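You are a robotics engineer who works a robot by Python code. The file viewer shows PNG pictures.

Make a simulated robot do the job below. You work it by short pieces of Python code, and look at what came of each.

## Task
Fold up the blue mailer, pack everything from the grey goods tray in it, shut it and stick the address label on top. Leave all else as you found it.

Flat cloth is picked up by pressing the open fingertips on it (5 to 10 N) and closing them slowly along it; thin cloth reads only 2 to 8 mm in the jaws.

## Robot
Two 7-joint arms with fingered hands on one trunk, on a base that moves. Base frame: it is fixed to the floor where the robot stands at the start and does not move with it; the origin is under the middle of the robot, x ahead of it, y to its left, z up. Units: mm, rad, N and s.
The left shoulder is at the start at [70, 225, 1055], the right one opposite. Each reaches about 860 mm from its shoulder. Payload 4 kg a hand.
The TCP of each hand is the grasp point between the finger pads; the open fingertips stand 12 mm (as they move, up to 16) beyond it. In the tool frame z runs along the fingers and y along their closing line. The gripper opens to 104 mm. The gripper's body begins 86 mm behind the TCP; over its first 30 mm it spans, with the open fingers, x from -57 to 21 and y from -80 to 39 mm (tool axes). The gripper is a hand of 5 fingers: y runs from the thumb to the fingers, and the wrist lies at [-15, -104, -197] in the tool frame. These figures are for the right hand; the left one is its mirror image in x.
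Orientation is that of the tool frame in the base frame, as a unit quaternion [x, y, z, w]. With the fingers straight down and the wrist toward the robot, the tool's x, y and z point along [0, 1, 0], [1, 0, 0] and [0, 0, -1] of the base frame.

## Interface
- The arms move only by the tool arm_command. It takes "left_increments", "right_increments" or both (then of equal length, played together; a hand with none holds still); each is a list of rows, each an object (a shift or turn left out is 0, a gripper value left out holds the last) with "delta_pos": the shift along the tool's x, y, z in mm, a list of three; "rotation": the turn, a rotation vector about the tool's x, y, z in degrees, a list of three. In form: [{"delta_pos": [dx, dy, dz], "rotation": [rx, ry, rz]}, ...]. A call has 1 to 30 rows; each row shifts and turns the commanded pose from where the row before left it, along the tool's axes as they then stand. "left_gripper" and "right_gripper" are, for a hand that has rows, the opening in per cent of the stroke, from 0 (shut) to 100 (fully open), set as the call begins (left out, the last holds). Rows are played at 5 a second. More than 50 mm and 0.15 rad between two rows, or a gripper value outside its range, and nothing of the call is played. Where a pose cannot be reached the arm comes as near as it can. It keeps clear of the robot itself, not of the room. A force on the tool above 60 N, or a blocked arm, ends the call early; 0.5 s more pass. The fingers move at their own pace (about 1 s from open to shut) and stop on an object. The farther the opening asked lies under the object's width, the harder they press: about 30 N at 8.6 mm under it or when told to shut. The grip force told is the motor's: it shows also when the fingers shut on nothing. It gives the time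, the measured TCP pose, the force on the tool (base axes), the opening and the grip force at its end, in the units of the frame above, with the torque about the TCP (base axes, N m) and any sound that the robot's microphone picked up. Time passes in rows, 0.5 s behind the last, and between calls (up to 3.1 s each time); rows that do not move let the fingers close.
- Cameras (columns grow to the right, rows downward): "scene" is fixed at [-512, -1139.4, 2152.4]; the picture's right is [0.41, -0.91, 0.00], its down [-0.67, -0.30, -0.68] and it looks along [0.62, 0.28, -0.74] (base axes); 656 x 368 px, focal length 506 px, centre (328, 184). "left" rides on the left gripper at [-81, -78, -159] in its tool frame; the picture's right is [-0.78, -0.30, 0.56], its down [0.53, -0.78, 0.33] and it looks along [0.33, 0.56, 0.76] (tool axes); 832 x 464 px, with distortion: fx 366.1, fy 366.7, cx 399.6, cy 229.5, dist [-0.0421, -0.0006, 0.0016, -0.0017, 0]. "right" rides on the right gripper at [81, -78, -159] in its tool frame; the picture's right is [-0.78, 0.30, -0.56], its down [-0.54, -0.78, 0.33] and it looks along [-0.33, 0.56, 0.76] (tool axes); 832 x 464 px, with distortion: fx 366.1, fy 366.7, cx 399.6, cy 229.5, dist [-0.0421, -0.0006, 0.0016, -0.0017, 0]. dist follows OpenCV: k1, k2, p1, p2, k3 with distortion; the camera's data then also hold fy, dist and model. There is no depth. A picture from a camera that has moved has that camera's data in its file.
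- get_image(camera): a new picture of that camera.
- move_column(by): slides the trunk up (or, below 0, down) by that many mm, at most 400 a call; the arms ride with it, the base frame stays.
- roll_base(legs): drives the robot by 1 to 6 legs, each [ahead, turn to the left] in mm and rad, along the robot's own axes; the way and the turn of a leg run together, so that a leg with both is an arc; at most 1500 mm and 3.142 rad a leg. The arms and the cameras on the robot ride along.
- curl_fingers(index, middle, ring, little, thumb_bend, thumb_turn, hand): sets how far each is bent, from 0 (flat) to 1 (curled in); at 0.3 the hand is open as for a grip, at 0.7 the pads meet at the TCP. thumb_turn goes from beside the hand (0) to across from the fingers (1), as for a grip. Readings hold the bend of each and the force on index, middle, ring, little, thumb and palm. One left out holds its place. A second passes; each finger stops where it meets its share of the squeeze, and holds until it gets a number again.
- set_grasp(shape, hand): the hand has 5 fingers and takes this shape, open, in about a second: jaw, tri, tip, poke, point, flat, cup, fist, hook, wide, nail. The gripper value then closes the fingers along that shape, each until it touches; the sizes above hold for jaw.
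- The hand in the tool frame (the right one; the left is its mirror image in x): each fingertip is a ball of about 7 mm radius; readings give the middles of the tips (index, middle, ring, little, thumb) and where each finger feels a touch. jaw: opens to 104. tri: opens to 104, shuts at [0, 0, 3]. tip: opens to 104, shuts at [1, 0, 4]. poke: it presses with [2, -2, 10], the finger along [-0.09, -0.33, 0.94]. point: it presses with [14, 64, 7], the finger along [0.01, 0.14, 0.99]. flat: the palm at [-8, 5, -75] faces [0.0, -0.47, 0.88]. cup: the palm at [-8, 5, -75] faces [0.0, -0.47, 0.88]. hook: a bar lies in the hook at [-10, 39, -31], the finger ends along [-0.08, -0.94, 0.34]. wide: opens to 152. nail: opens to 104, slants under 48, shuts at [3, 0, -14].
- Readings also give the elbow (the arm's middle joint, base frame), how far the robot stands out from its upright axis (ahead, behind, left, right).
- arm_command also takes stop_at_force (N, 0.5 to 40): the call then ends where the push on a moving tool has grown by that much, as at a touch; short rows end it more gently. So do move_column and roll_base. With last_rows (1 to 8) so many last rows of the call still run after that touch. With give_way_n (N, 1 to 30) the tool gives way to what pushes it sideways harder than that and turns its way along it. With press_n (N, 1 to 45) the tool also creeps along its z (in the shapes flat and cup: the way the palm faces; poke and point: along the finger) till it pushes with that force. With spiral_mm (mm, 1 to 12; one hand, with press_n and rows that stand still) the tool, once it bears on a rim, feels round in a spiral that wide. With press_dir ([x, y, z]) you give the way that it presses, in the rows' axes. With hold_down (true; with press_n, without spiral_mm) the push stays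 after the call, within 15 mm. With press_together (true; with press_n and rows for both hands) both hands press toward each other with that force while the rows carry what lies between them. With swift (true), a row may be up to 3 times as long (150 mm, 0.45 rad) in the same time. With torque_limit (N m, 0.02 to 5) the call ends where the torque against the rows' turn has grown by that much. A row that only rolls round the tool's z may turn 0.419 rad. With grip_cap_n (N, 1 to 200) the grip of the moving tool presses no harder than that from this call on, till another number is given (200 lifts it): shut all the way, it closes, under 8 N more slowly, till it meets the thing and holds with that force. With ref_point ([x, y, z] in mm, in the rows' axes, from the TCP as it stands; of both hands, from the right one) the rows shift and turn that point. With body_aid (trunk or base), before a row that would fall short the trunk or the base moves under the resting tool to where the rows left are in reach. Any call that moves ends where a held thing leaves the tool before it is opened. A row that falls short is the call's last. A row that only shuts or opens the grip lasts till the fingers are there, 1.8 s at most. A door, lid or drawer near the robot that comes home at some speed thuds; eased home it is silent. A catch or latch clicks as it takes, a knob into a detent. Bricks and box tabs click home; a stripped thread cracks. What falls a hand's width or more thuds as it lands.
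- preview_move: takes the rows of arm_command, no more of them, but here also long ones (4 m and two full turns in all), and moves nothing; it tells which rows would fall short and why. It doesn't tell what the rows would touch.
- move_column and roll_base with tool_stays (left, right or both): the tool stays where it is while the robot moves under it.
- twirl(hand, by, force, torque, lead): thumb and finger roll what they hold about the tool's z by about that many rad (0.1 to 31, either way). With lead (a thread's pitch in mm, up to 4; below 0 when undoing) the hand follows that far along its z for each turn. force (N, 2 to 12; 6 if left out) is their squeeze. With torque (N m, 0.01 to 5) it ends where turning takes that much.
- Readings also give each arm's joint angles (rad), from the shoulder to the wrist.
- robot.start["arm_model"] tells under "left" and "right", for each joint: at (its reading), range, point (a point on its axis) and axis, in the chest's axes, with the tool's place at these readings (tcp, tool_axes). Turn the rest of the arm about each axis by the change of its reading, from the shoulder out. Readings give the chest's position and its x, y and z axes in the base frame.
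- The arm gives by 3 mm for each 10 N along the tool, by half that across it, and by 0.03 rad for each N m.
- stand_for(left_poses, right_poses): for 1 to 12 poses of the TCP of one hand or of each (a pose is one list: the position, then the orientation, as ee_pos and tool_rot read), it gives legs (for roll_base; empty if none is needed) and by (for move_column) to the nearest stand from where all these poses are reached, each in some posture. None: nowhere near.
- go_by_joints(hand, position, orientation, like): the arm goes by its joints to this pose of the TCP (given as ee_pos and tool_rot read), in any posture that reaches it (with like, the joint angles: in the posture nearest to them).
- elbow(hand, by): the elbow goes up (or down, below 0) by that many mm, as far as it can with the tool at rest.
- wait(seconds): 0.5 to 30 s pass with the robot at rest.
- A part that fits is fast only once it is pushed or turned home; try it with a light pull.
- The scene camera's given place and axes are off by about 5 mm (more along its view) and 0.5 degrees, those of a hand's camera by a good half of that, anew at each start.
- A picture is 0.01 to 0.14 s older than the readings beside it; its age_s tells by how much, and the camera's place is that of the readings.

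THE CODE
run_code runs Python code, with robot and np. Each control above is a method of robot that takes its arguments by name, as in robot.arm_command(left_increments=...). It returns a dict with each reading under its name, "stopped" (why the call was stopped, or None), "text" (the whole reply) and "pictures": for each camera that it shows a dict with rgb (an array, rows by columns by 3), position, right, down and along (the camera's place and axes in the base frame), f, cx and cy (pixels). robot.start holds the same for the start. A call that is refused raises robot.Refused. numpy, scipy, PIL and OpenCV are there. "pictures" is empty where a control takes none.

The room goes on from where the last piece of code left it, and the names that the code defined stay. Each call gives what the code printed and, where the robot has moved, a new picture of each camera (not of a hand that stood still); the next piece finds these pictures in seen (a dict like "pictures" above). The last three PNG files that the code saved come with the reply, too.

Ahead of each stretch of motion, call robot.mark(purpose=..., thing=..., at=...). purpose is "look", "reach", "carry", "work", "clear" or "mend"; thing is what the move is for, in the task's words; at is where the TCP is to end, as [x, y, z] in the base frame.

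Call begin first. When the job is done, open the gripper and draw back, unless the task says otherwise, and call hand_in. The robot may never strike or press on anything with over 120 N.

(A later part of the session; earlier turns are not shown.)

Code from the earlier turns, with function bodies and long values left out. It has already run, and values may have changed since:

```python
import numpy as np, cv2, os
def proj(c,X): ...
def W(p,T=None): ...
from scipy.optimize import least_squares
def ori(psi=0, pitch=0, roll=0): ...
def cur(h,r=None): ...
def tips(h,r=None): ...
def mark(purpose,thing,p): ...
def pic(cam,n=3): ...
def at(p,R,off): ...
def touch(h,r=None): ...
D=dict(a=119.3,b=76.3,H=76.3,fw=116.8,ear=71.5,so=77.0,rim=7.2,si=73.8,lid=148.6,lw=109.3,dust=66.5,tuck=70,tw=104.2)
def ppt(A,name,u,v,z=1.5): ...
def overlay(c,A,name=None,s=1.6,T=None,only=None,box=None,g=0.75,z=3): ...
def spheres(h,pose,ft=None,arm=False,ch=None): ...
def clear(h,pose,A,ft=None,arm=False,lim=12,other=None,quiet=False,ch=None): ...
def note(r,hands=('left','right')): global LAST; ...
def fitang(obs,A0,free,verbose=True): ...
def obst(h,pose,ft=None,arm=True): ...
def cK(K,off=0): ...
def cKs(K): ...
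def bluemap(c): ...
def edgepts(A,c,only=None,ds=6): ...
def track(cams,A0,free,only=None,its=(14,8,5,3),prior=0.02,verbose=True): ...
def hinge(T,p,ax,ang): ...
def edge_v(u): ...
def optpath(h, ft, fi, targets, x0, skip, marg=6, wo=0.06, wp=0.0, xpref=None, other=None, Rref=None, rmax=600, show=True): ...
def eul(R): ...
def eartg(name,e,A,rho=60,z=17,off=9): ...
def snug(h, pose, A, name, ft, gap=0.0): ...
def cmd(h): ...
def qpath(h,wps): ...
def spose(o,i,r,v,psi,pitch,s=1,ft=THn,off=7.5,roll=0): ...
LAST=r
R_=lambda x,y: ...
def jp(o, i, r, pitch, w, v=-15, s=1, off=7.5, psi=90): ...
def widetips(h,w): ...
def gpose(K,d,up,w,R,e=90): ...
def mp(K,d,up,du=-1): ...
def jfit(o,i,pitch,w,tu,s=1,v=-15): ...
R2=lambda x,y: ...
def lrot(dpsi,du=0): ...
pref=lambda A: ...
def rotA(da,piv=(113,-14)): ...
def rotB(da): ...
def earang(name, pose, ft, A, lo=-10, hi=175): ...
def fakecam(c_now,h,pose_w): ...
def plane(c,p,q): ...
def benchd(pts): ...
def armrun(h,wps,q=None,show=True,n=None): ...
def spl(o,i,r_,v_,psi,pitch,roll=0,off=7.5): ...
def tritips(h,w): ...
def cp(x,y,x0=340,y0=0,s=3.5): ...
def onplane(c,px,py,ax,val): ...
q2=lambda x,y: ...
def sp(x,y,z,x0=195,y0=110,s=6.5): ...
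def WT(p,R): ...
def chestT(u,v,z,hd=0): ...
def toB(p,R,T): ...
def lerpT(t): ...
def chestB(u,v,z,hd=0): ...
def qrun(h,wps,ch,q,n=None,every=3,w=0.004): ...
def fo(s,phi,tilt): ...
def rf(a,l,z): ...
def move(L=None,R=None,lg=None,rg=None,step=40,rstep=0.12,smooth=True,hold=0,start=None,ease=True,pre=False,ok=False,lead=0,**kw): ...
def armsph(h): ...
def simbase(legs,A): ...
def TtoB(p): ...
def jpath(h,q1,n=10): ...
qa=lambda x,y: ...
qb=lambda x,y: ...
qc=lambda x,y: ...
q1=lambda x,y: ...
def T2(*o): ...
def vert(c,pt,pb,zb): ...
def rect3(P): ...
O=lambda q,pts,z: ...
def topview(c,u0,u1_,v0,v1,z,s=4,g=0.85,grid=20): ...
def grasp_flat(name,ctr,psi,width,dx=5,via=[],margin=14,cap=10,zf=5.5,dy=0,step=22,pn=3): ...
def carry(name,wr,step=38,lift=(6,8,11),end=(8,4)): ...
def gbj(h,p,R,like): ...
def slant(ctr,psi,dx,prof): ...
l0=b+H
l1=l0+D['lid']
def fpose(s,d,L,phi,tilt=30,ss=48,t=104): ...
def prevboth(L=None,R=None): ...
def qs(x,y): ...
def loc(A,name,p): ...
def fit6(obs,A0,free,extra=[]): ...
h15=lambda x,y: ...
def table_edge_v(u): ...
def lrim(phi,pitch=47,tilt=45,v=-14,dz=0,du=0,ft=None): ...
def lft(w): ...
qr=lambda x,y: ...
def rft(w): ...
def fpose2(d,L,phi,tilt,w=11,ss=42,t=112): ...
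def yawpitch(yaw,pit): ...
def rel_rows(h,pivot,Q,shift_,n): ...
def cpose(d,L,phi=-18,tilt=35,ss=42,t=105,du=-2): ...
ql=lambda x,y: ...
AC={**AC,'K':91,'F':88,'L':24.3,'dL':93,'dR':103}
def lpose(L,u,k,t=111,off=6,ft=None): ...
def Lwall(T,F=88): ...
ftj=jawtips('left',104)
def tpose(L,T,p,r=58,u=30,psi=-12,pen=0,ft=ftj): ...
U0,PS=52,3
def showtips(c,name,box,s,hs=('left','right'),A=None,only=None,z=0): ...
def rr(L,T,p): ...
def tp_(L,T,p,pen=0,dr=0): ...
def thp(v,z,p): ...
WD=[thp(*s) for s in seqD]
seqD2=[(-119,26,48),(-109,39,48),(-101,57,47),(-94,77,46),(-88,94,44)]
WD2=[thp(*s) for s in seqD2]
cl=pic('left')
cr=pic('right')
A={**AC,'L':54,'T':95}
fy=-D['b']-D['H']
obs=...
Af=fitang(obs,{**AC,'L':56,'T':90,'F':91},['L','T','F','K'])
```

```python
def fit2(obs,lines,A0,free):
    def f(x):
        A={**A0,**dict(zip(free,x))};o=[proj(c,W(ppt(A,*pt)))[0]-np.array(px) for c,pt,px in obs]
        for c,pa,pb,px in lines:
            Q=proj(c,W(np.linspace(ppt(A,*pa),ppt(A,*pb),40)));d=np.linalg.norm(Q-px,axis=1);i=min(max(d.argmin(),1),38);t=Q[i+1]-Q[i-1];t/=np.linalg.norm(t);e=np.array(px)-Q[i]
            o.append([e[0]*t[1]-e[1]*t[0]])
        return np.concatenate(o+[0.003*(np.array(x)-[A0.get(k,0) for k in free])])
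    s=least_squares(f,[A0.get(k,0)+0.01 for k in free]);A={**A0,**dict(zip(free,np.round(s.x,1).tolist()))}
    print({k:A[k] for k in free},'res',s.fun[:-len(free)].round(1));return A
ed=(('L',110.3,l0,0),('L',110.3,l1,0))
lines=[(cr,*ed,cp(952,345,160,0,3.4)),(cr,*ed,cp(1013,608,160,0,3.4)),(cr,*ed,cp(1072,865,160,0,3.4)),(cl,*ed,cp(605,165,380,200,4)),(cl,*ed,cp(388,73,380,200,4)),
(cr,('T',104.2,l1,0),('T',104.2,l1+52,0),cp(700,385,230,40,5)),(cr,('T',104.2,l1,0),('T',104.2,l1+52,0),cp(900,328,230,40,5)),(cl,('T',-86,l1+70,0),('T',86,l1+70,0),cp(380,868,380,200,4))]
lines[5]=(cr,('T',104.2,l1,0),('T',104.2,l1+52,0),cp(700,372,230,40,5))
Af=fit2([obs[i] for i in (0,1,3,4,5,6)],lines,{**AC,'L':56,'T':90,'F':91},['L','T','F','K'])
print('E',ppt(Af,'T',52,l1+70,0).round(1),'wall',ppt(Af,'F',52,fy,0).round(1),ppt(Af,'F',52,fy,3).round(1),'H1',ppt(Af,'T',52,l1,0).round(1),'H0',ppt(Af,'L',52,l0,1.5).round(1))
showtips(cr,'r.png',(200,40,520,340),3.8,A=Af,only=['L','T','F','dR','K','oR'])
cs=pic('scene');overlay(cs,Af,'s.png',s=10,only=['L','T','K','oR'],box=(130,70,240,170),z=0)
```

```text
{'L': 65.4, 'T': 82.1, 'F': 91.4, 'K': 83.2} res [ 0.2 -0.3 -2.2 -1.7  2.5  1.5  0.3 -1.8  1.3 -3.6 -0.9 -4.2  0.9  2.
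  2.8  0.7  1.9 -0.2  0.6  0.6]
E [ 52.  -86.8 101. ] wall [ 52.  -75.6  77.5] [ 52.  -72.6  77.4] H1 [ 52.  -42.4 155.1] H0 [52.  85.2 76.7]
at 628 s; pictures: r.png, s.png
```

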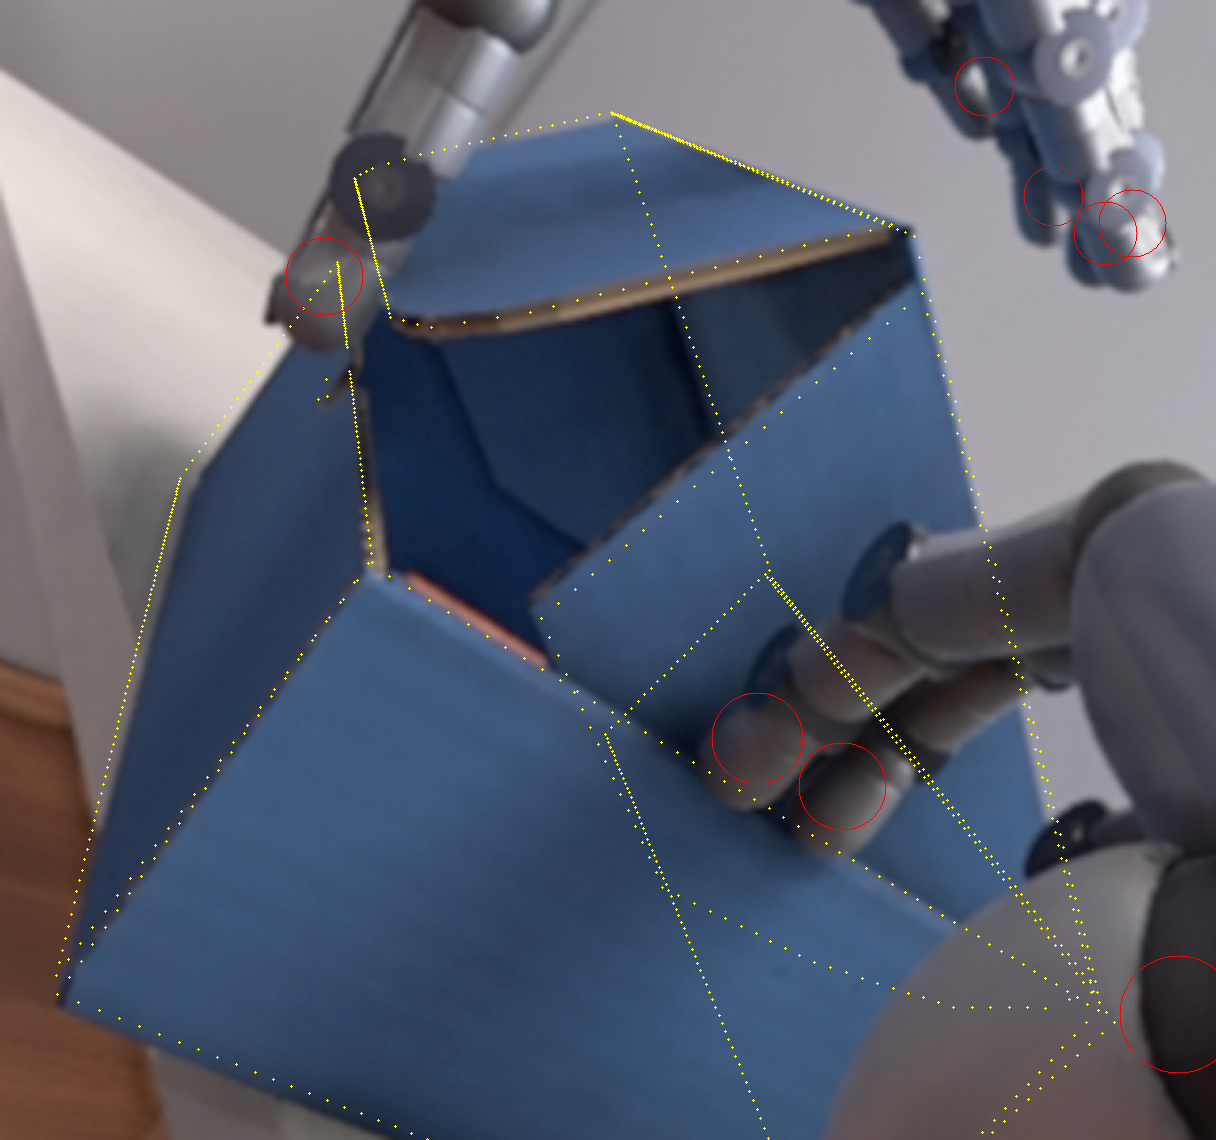

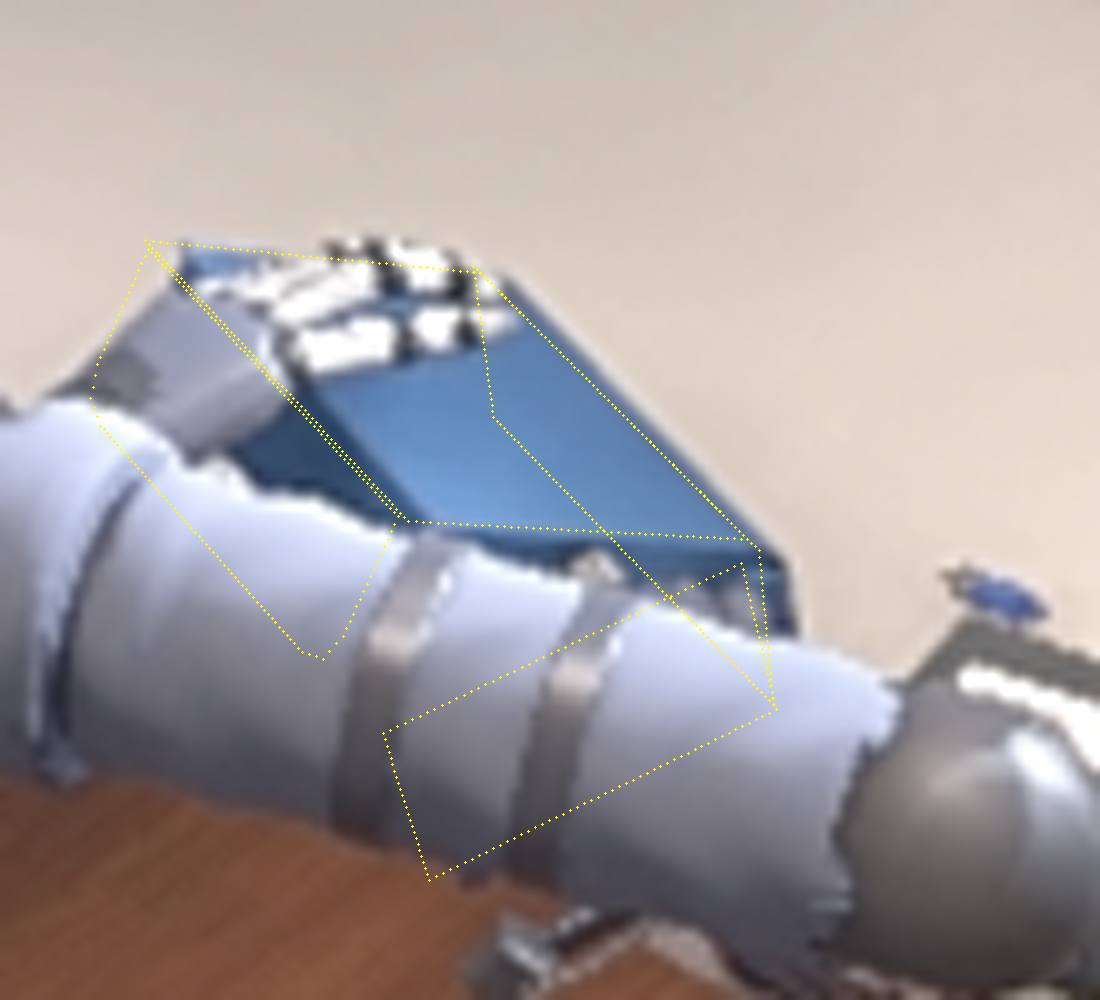

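```python
AC.update(K=Af['K'],F=Af['F'],L=Af['L'],T=Af['T'])
def thj(v,z,p): return at((U0,v,z),ori(PS,p,0),ftj[4])
p0,R0=cmd('left');print('jaw thumb now',(p0+R0@ftj[4]).round(1))
WE=[thj(-69,97,32),thj(-67,94.5,21)]
A={**AC,'L':62,'T':99}
print(ppt(A,'T',52,l1+70,0).round(1),ppt(A,'T',52,l1,0).round(1));clear('left',WE[-1],A,ftj,lim=20,other=spheres('right',cur('right'),np.array(LAST['right_fingertips'])))
if move(L=WE,step=8,rstep=0.06,pre=True):
    mark('work','blue mailer',WE[-1][0])
    r=move(L=WE,lg=100,step=8,rstep=0.06,ease=False)
    touch('left');touch('right');print(tips('left').round(1))
    cl=pic('left');cr=pic('right')
    showtips(cl,'l.png',(230,0,700,464),2.4,A=A);showtips(cr,'r.png',(200,0,520,300),3.8,A=A)
```

```text
jaw thumb now [ 50.3 -70.4 100.4]
[ 52.  -68.2  99.3] [ 52.  -37.8 162.3]
left [ 49. -12. 118.] Ttip/T:-5 T/T:-3 Ttip/F:9 T/F:15 Mtip/L:16 Itip/L:17 Rtip/L:19
7 rows: ['every row is in reach']
t 630.2 stopped: None
   left box [ 48.1 -11.9 118.2] F [-0.2 -2.1  1.1] w 96.0 ff [0.0, 0.1, 0.0, 0.1, 2.3, 0.0]
   right box [144.8 -10.1  66. ] F [ 1.3  1.3 32.4] w 52.1 ff [3.7, 30.5, 0.0, 0.0, 0.1, 0.1]
   > stops so far: 1, the hardest at 63 N
T at [ 52.6 -63.8 114.6] off [ 1.4  3.8 19. ]
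I at [115.3 -14.5  79.6] off [-0.7 -0.2 -4.8]
M at [112.8   1.4  78.3] off [-5.6 -1.8 -7.2]
[[ 50.8  42.4 136.3]
 [ 33.7  44.1 135.8]
 [ 17.8  42.2 138.9]
 [  3.1  31.1 154.6]
 [ 51.1 -67.6  95.7]]
at 633 s; pictures: scene, left, l.png, r.png
```

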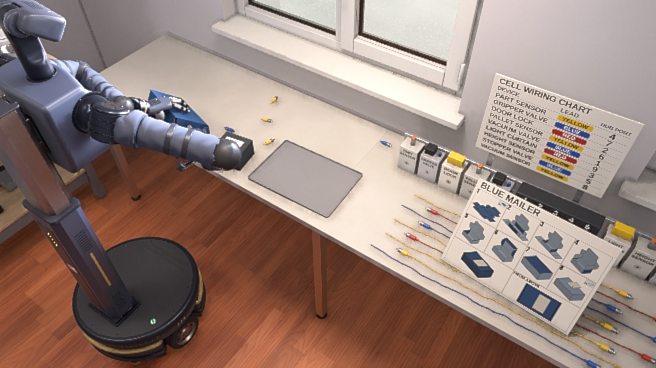

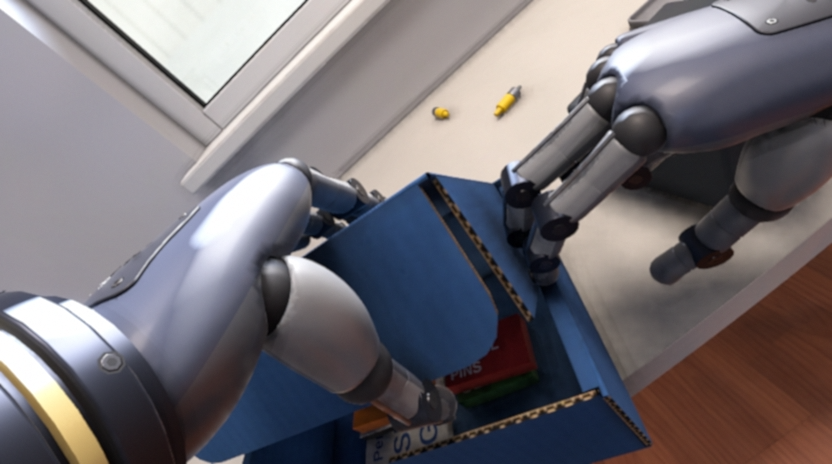

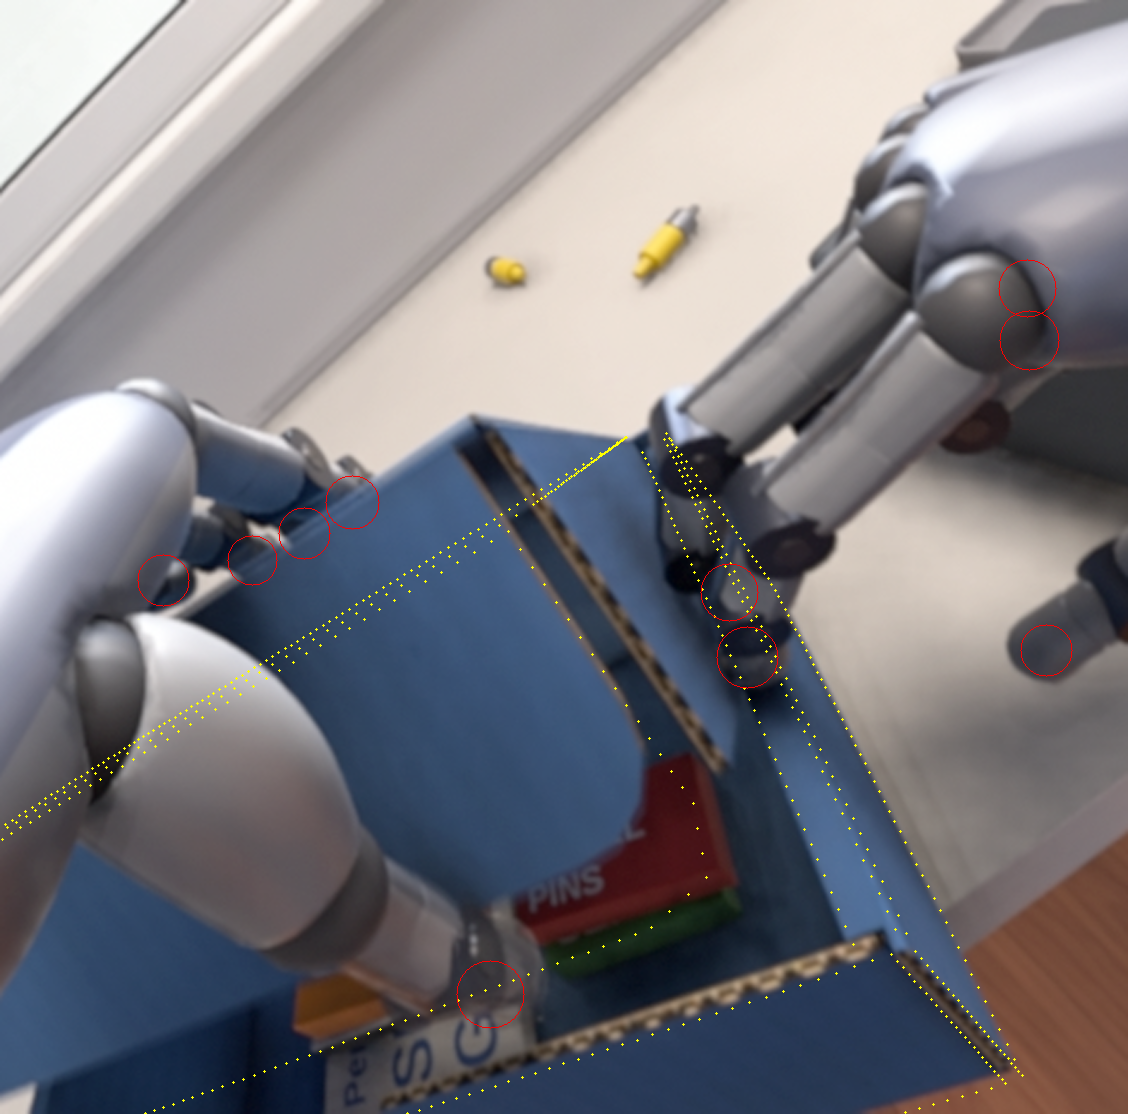

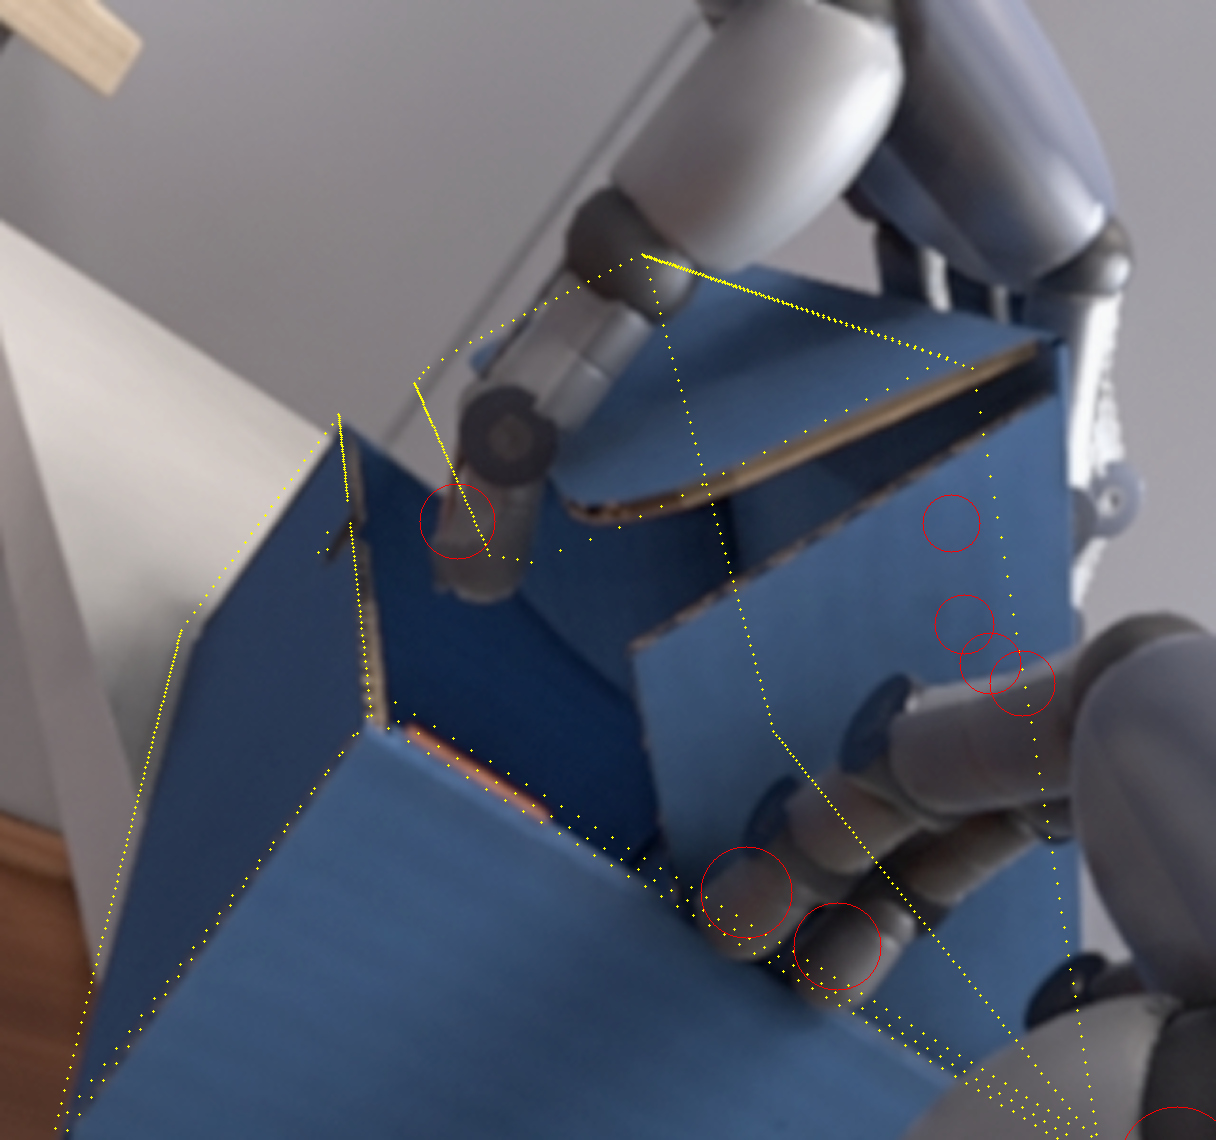

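```python
R_=lambda x,y:cp(x,y,200,0,3.8);L_=lambda x,y:cp(x,y,230,0,2.4)
obs=[(cr,('T',104.2,l1,0),R_(1036,340)),(cr,('T',-104.2,l1,0),R_(755,263)),(cl,('T',104.2,l1,0),L_(456,445)),
(cr,('F',116.8,fy,0),R_(371,725)),(cl,('F',116.8,fy,0),L_(882,948)),(cr,('F',-116.8,fy,0),R_(340,425)),(cr,('F',10.5,fy,0),R_(355,545)),(cl,('base',122,-78,0),L_(1012,1068))]
lines=[(cr,*ed,R_(1061,345)),(cr,*ed,R_(1070,600)),(cr,*ed,R_(1080,920)),(cl,*ed,L_(630,438)),(cl,*ed,L_(473,415)),
(cr,('T',104.2,l1,0),('T',104.2,l1+52,0),R_(720,468)),(cl,('T',-86,l1+70,0),('T',86,l1+70,0),L_(545,885)),(cr,('T',-86,l1+70,0),('T',86,l1+70,0),R_(555,482))]
Af=fit2(obs,lines,{**AC,'L':55,'T':98,'du':0,'dv':0,'da':0},['L','T','F','K','dv','da'])
print('E',ppt(Af,'T',52,l1+70,0).round(1),'wall',ppt(Af,'F',52,fy,0).round(1),ppt(Af,'F',52,fy,3).round(1),'H1',ppt(Af,'T',52,l1,0).round(1),'H0',ppt(Af,'L',52,l0,1.5).round(1))
showtips(cr,'r.png',(200,0,520,340),3.6,A=Af,only=['L','T','F','dR','K','oR'])
for n,a in (('tip end',(490,603)),('pad tip',(528,565)),('pad mid',(540,500)),('pad IP',(556,455)),('pad prox',(610,395)),('pad MCP',(655,325)),('thenar',(800,235))):
    print(n,np.round(onplane(cr,*R_(*a),0,51),1))
```

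```text
{'L': 54.7, 'T': 100.3, 'F': 89.6, 'K': 85.1, 'dv': 6.1, 'da': -1.4} res [  1.3  -1.2 -12.2  -1.8  -1.6   1.1   1.1  -3.3  -2.1   2.2   5.    0.8
   2.6  -3.7   1.5  -0.3   2.2   3.5   5.    3.7  -0.8  -1.    0.8  -1.1]
E [ 50.4 -61.8 113.1] wall [ 50.1 -73.2  77.5] [ 50.2 -70.2  77.5] H1 [ 51.2 -26.9 173.7] H0 [54.  87.4 77. ]
tip end [ 51.  -54.7  87.2]
pad tip [ 51.  -53.3  96.7]
pad mid [ 51.  -58.4 107.1]
pad IP [ 51.  -60.7 114.9]
pad prox [ 51.  -59.4 128.5]
pad MCP [ 51.  -60.4 142.2]
thenar [ 51. -50. 169.]
at 633 s; pictures: r.png
```

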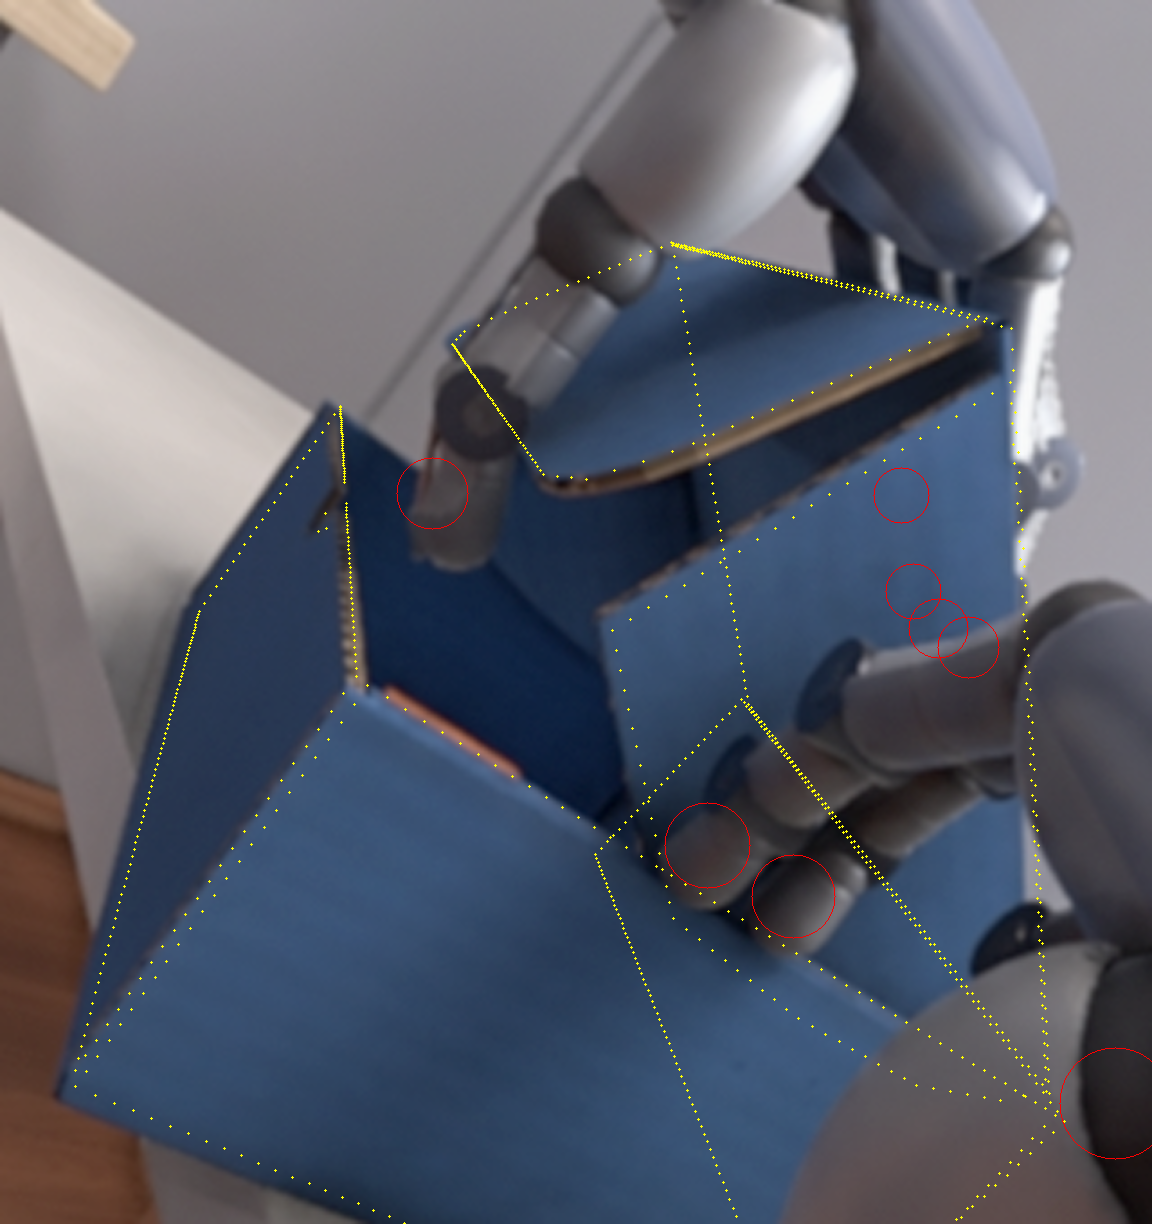

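```python
w=thj(-71.5,96,13.5)
mark('work','blue mailer',w[0])
r=move(L=[w],step=8,rstep=0.05,stop_at_force=10,ok=True);touch('left')
r=note(robot.curl_fingers(index=0.55,middle=0.55,ring=0.55,hand='left'))
touch('left');touch('right');print(tips('left').round(1),r['left_fingertips'],r['left_bend'])
cl=pic('left');cr=pic('right');A={**AC,'K':84,'L':74,'T':104}
showtips(cl,'l.png',(230,0,700,464),2.4,A=A);showtips(cr,'r.png',(200,0,520,300),3.8,A=A)
```

```text
t 634.3 stopped: None
   left box [ 49.3 -12.9 113.3] F [-1.1 -2.7  1. ] w 92.7 ff [1.1, 0.5, 0.0, 0.0, 2.5, 0.1]
   right box [144.7  -9.8  65.2] F [ 1.1  1.2 32. ] w 52.7 ff [3.4, 29.4, 0.1, 0.0, 0.0, 0.0]
   > stops so far: 1, the hardest at 63 N
I at [ 52.8  40.  120.3] off [ 0.1 -4.6 -3.6]
M at [ 35.6  40.5 119.3] off [ 0.8 -4.4 -5. ]
T at [ 53.4 -65.1 116.9] off [ 2.   1.6 18.4]
t 635.6 stopped: None
   left box [ 50.1  -9.8 115.4] F [0.6 4.3 5.3] w 87.3 ff [4.1, 0.1, 7.9, 0.1, 4.6, 0.0]
   right box [144.6  -9.9  65. ] F [ 1.3 -0.3 33.2] w 52.5 ff [2.6, 32.3, 0.0, 0.0, 0.0, 0.1]
   > stops so far: 1, the hardest at 63 N
I at [ 54.2  33.2 117.4] off [ 0.6 -3.3 -3.8]
R at [ 18.   27.8 121.2] off [-0.7 -4.1 -2.6]
T at [ 53.8 -59.4 107.7] off [-0.2  3.2  8.2]
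I at [115.8 -14.3  78.3] off [-0.  -0.  -5.1]
M at [112.1   1.7  79.5] off [-6.3 -1.8 -5.9]
[[ 53.6  36.5 121.2]
 [ 35.9  37.  123. ]
 [ 18.7  31.9 123.8]
 [  4.7  38.6 148.2]
 [ 54.1 -62.6  99.5]] [[-5.7, 46.1, 6.0], [11.9, 47.9, 4.7], [29.4, 43.9, 3.0], [43.2, 57.2, -18.7], [-1.4, -55.2, 2.0]] [0.37, 0.39, 0.41, 0.3, 0.37, 0.98]
at 636 s; pictures: scene, left, l.png, r.png
```

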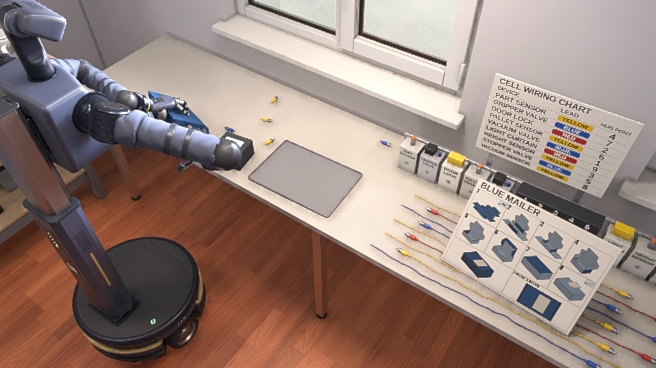

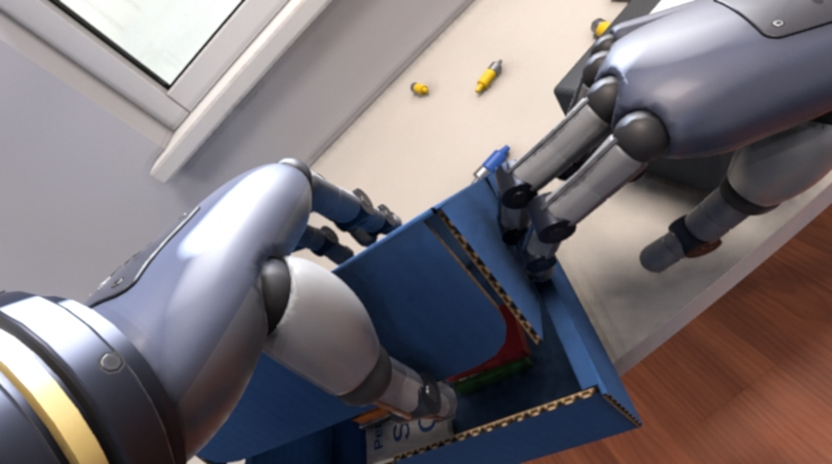

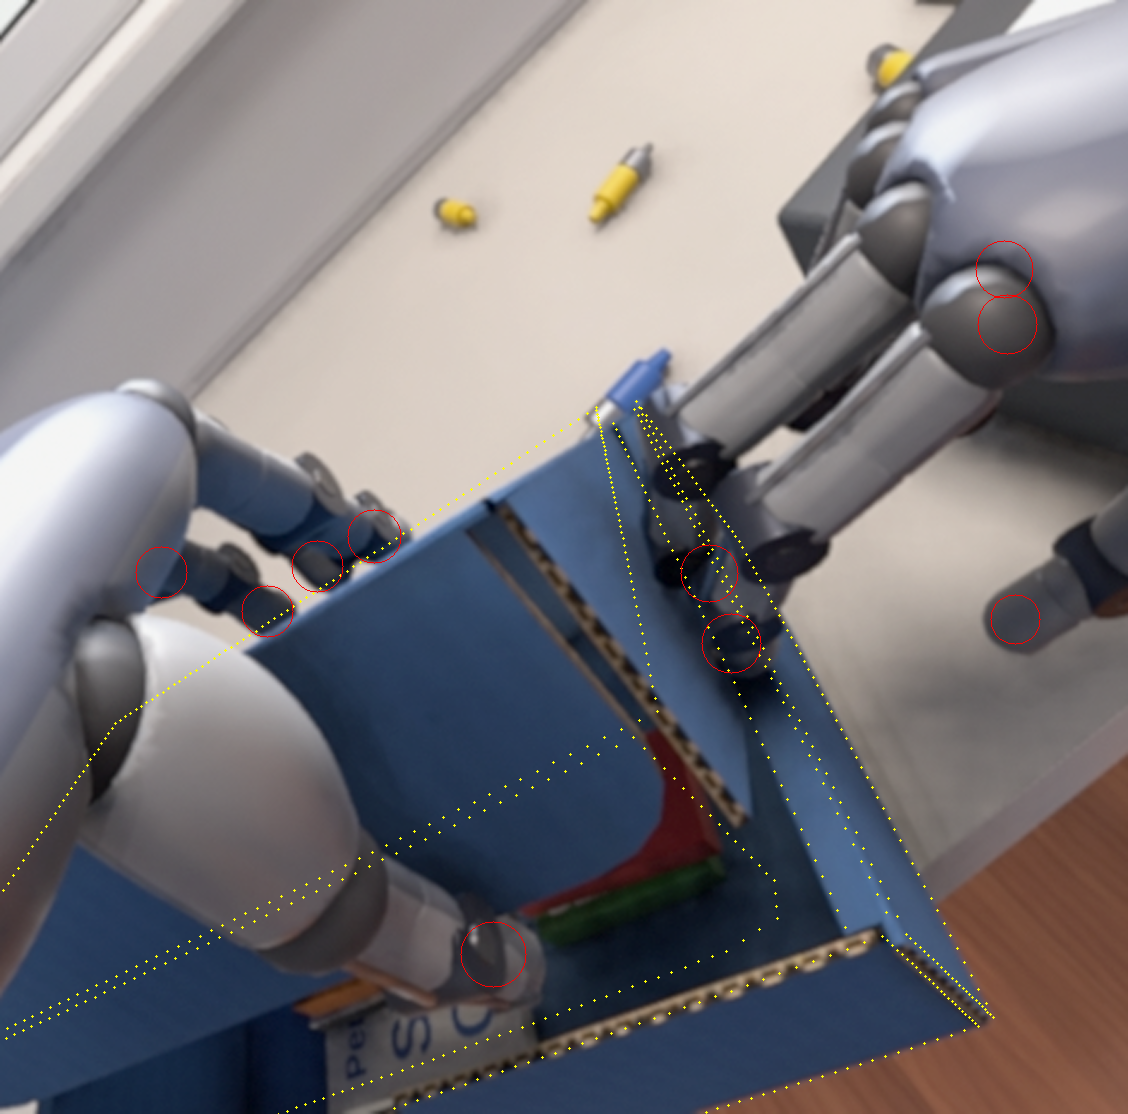

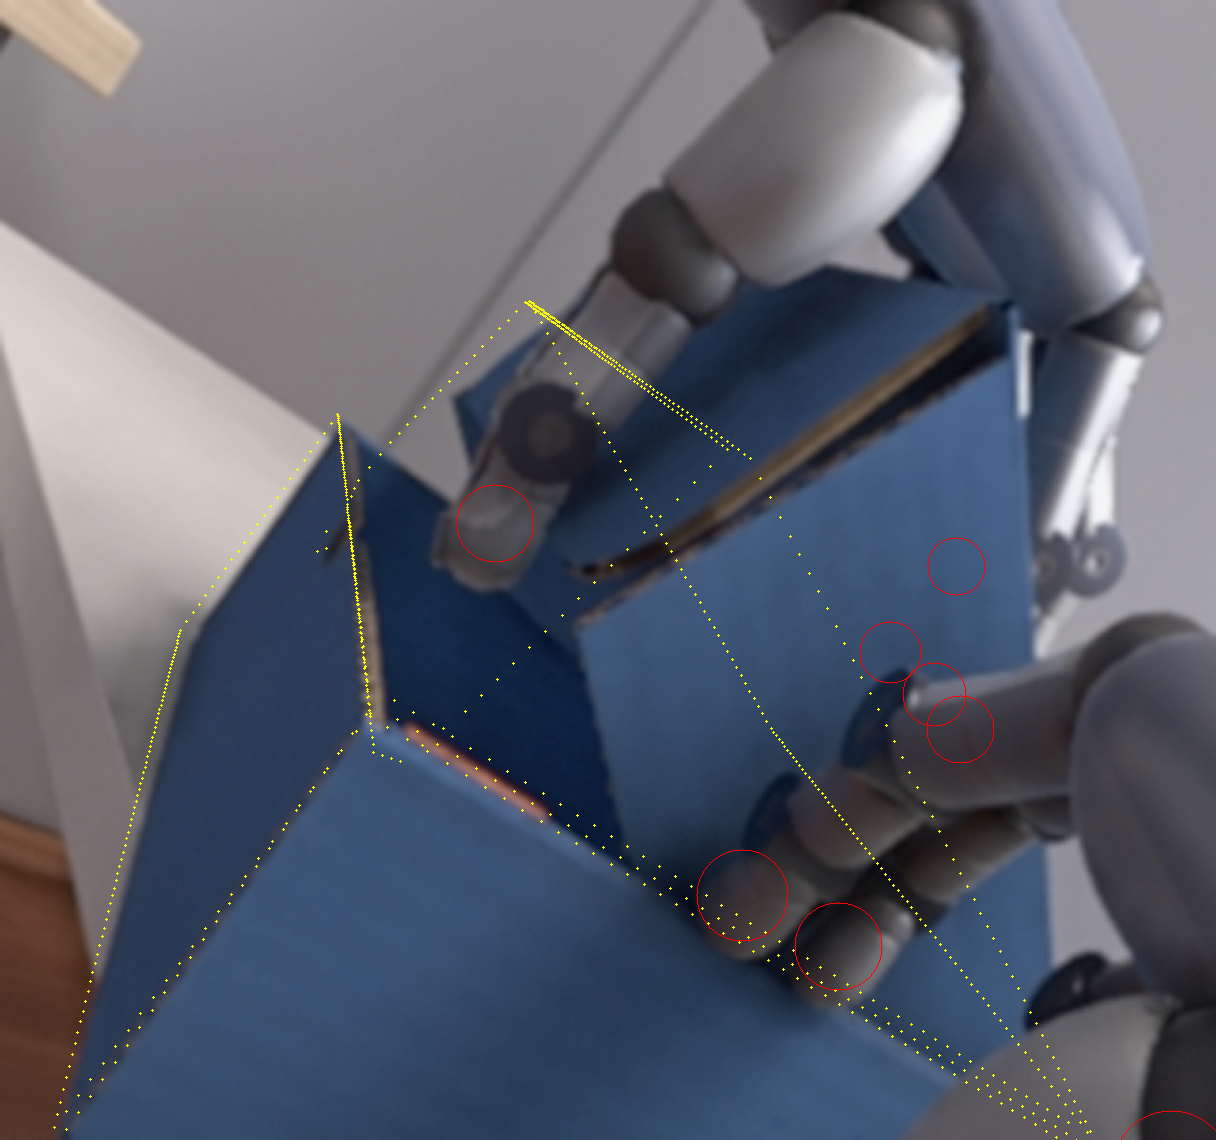

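```python
obs=[(cr,('T',104.2,l1,0),R_(985,308)),(cl,('T',104.2,l1,0),L_(466,530)),
(cr,('F',116.8,fy,0),R_(371,725)),(cl,('F',116.8,fy,0),L_(882,942)),(cr,('F',-116.8,fy,0),R_(340,425)),(cr,('F',10.5,fy,0),R_(355,545)),(cl,('base',122,-78,0),L_(990,1020)),(cr,('base',122,-78,0),R_(62,1158))]
lines=[(cr,*ed,R_(1017,315)),(cr,*ed,R_(1034,620)),(cr,*ed,R_(1052,940)),(cl,*ed,L_(600,432)),(cl,*ed,L_(497,502)),
(cr,('T',104.2,l1,0),('T',104.2,l1+52,0),R_(700,520)),(cl,('T',-86,l1+70,0),('T',86,l1+70,0),L_(560,890)),(cr,('T',-86,l1+70,0),('T',86,l1+70,0),R_(553,540))]
Af=fit2(obs,lines,{**AC,'L':52,'T':108,'K':90,'du':0,'dv':0,'da':0},['L','T','F','K','dv','da'])
print('E',ppt(Af,'T',52,l1+70,0).round(1),'wall',ppt(Af,'F',52,fy,0).round(1),ppt(Af,'F',52,fy,3).round(1),'H1',ppt(Af,'T',52,l1,0).round(1),'H0',ppt(Af,'L',52,l0,1.5).round(1))
showtips(cr,'r.png',(200,0,520,340),3.6,A=Af,only=['L','T','F','dR','K','oR'])
for n,a in (('tip end',(490,592)),('pad tip',(530,565)),('pad mid',(560,510)),('pad IP',(590,465)),('pad prox',(645,400)),('pad MCP',(700,330)),('thenar',(790,280)),('thenar2',(880,222)),('nail',(432,565))):
    print(n,np.round(onplane(cr,*R_(*a),0,53),1))
print(cmd('left')[0],cur('left')[0],np.round(eul(cur('left')[1]),1),np.round(eul(cmd('left')[1]),1))
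```

```text
{'L': 50.3, 'T': 113.3, 'F': 89.9, 'K': 90.7, 'dv': 3.4, 'da': -0.6} res [-1.  -3.1  1.   0.9 -0.1 -3.7 -2.1 -2.2  1.5 -1.4 -0.1 -5.3  2.  -2.9
 -1.7 -0.3 -1.2  1.3  3.4  3.8  0.8  2.1 -1.6  1.4]
E [ 51.4 -57.4 103.9] wall [ 51.2 -74.8  77.5] [ 51.2 -71.8  77.5] H1 [ 51.6 -38.4 171.3] H0 [52.8 78.  77.3]
tip end [ 53.  -56.1  89.1]
pad tip [ 53.  -53.3  97. ]
pad mid [ 53.  -54.8 107.9]
pad IP [ 53.  -55.3 117.1]
pad prox [ 53.  -54.4 131.4]
pad MCP [ 53.  -54.1 146.2]
thenar [ 53.  -47.  162.2]
thenar2 [ 53.  -40.7 179.3]
nail [ 53.  -66.8  87.2]
[ 49.88889724 -11.11218619 112.56626168] [ 50.12383866  -9.84835996 115.4       ] [ 3. 15.  0.] [ 3. 14.  0.]
at 636 s; pictures: r.png
```

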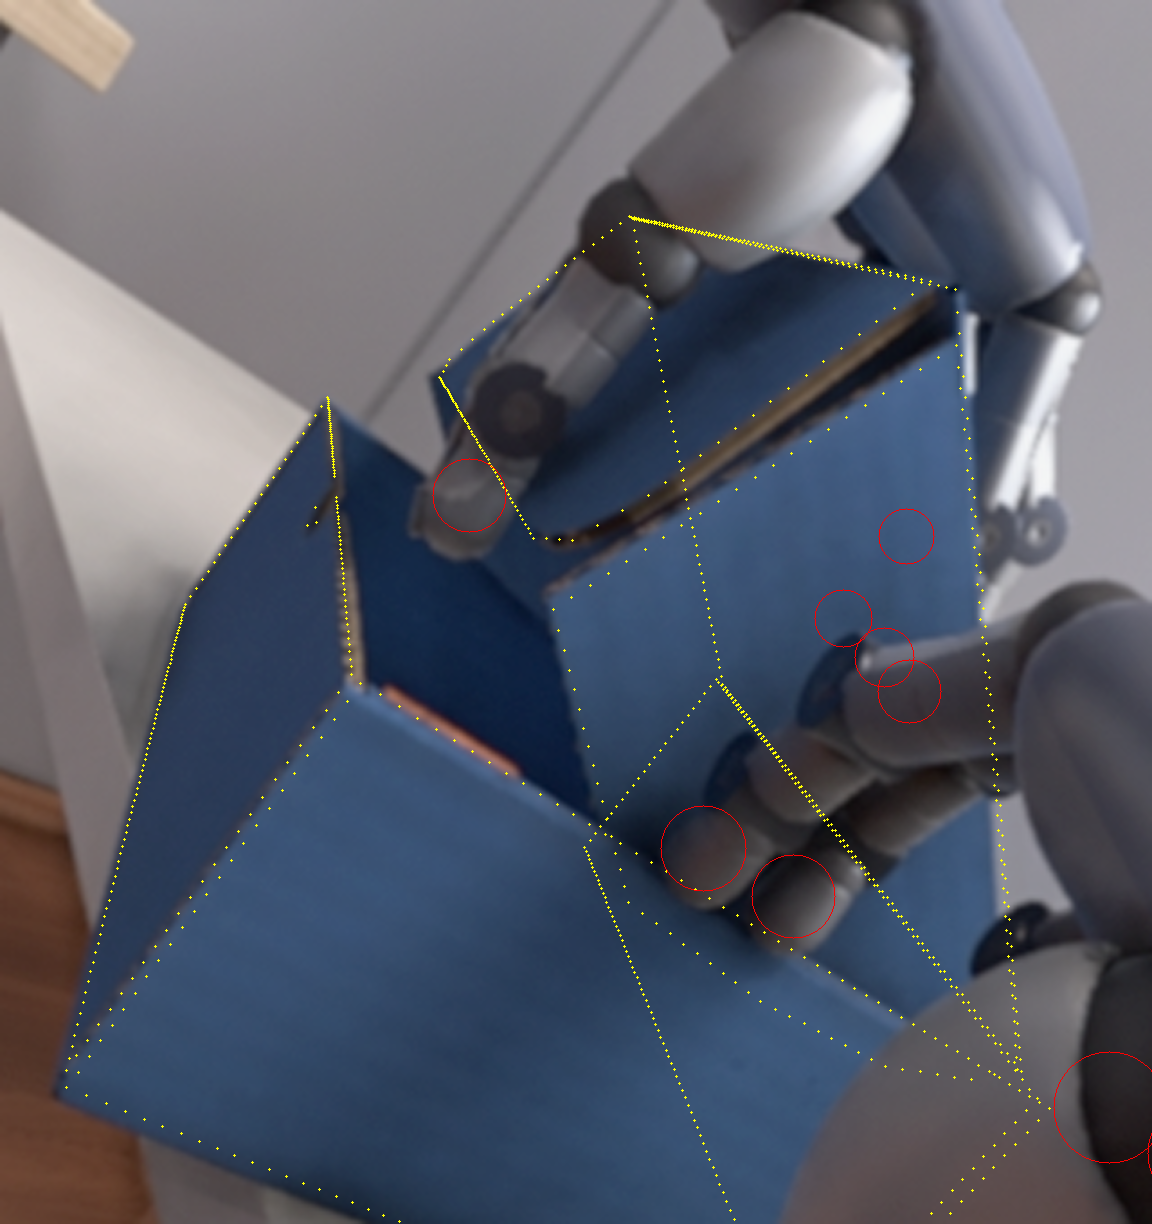

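```python
p0,R0=cmd('left');w=(p0+[0,-9.5,-1.5],R0)
mark('work','blue mailer',w[0])
r=move(L=[w],step=3,stop_at_force=12,ok=True,hold=2);touch('left');print(tips('left').round(1),r['left_bend'])
cl=pic('left');cr=pic('right');A={**Af,'L':60,'T':105}
showtips(cl,'l.png',(230,0,700,464),2.4,A=A);showtips(cr,'r.png',(200,0,520,300),3.8,A=A)
```

```text
t 637.3 stopped: None
   left box [ 49.1 -21.6 113. ] F [1.  2.9 3.3] w 82.3 ff [0.0, 0.0, 6.3, 0.0, 2.8, 0.0]
   right box [144.6 -10.4  65.1] F [ 0.4  0.4 32.1] w 52.5 ff [4.2, 32.1, 0.0, 0.0, 0.0, 0.0]
   > stops so far: 1, the hardest at 63 N
R at [ 11.9  10.  113. ] off [-3.   1.3 -6.2]
T at [ 53.7 -68.2  97.7] off [ 1.6  5.6 -0.4]
[[ 53.9  21.5 116.4]
 [ 35.   25.1 119. ]
 [ 14.9   8.8 119.2]
 [  3.6  26.9 145.4]
 [ 52.  -73.8  98.1]] [0.39, 0.39, 0.5, 0.3, 0.38, 0.98]
at 637 s; pictures: scene, left, l.png, r.png
```

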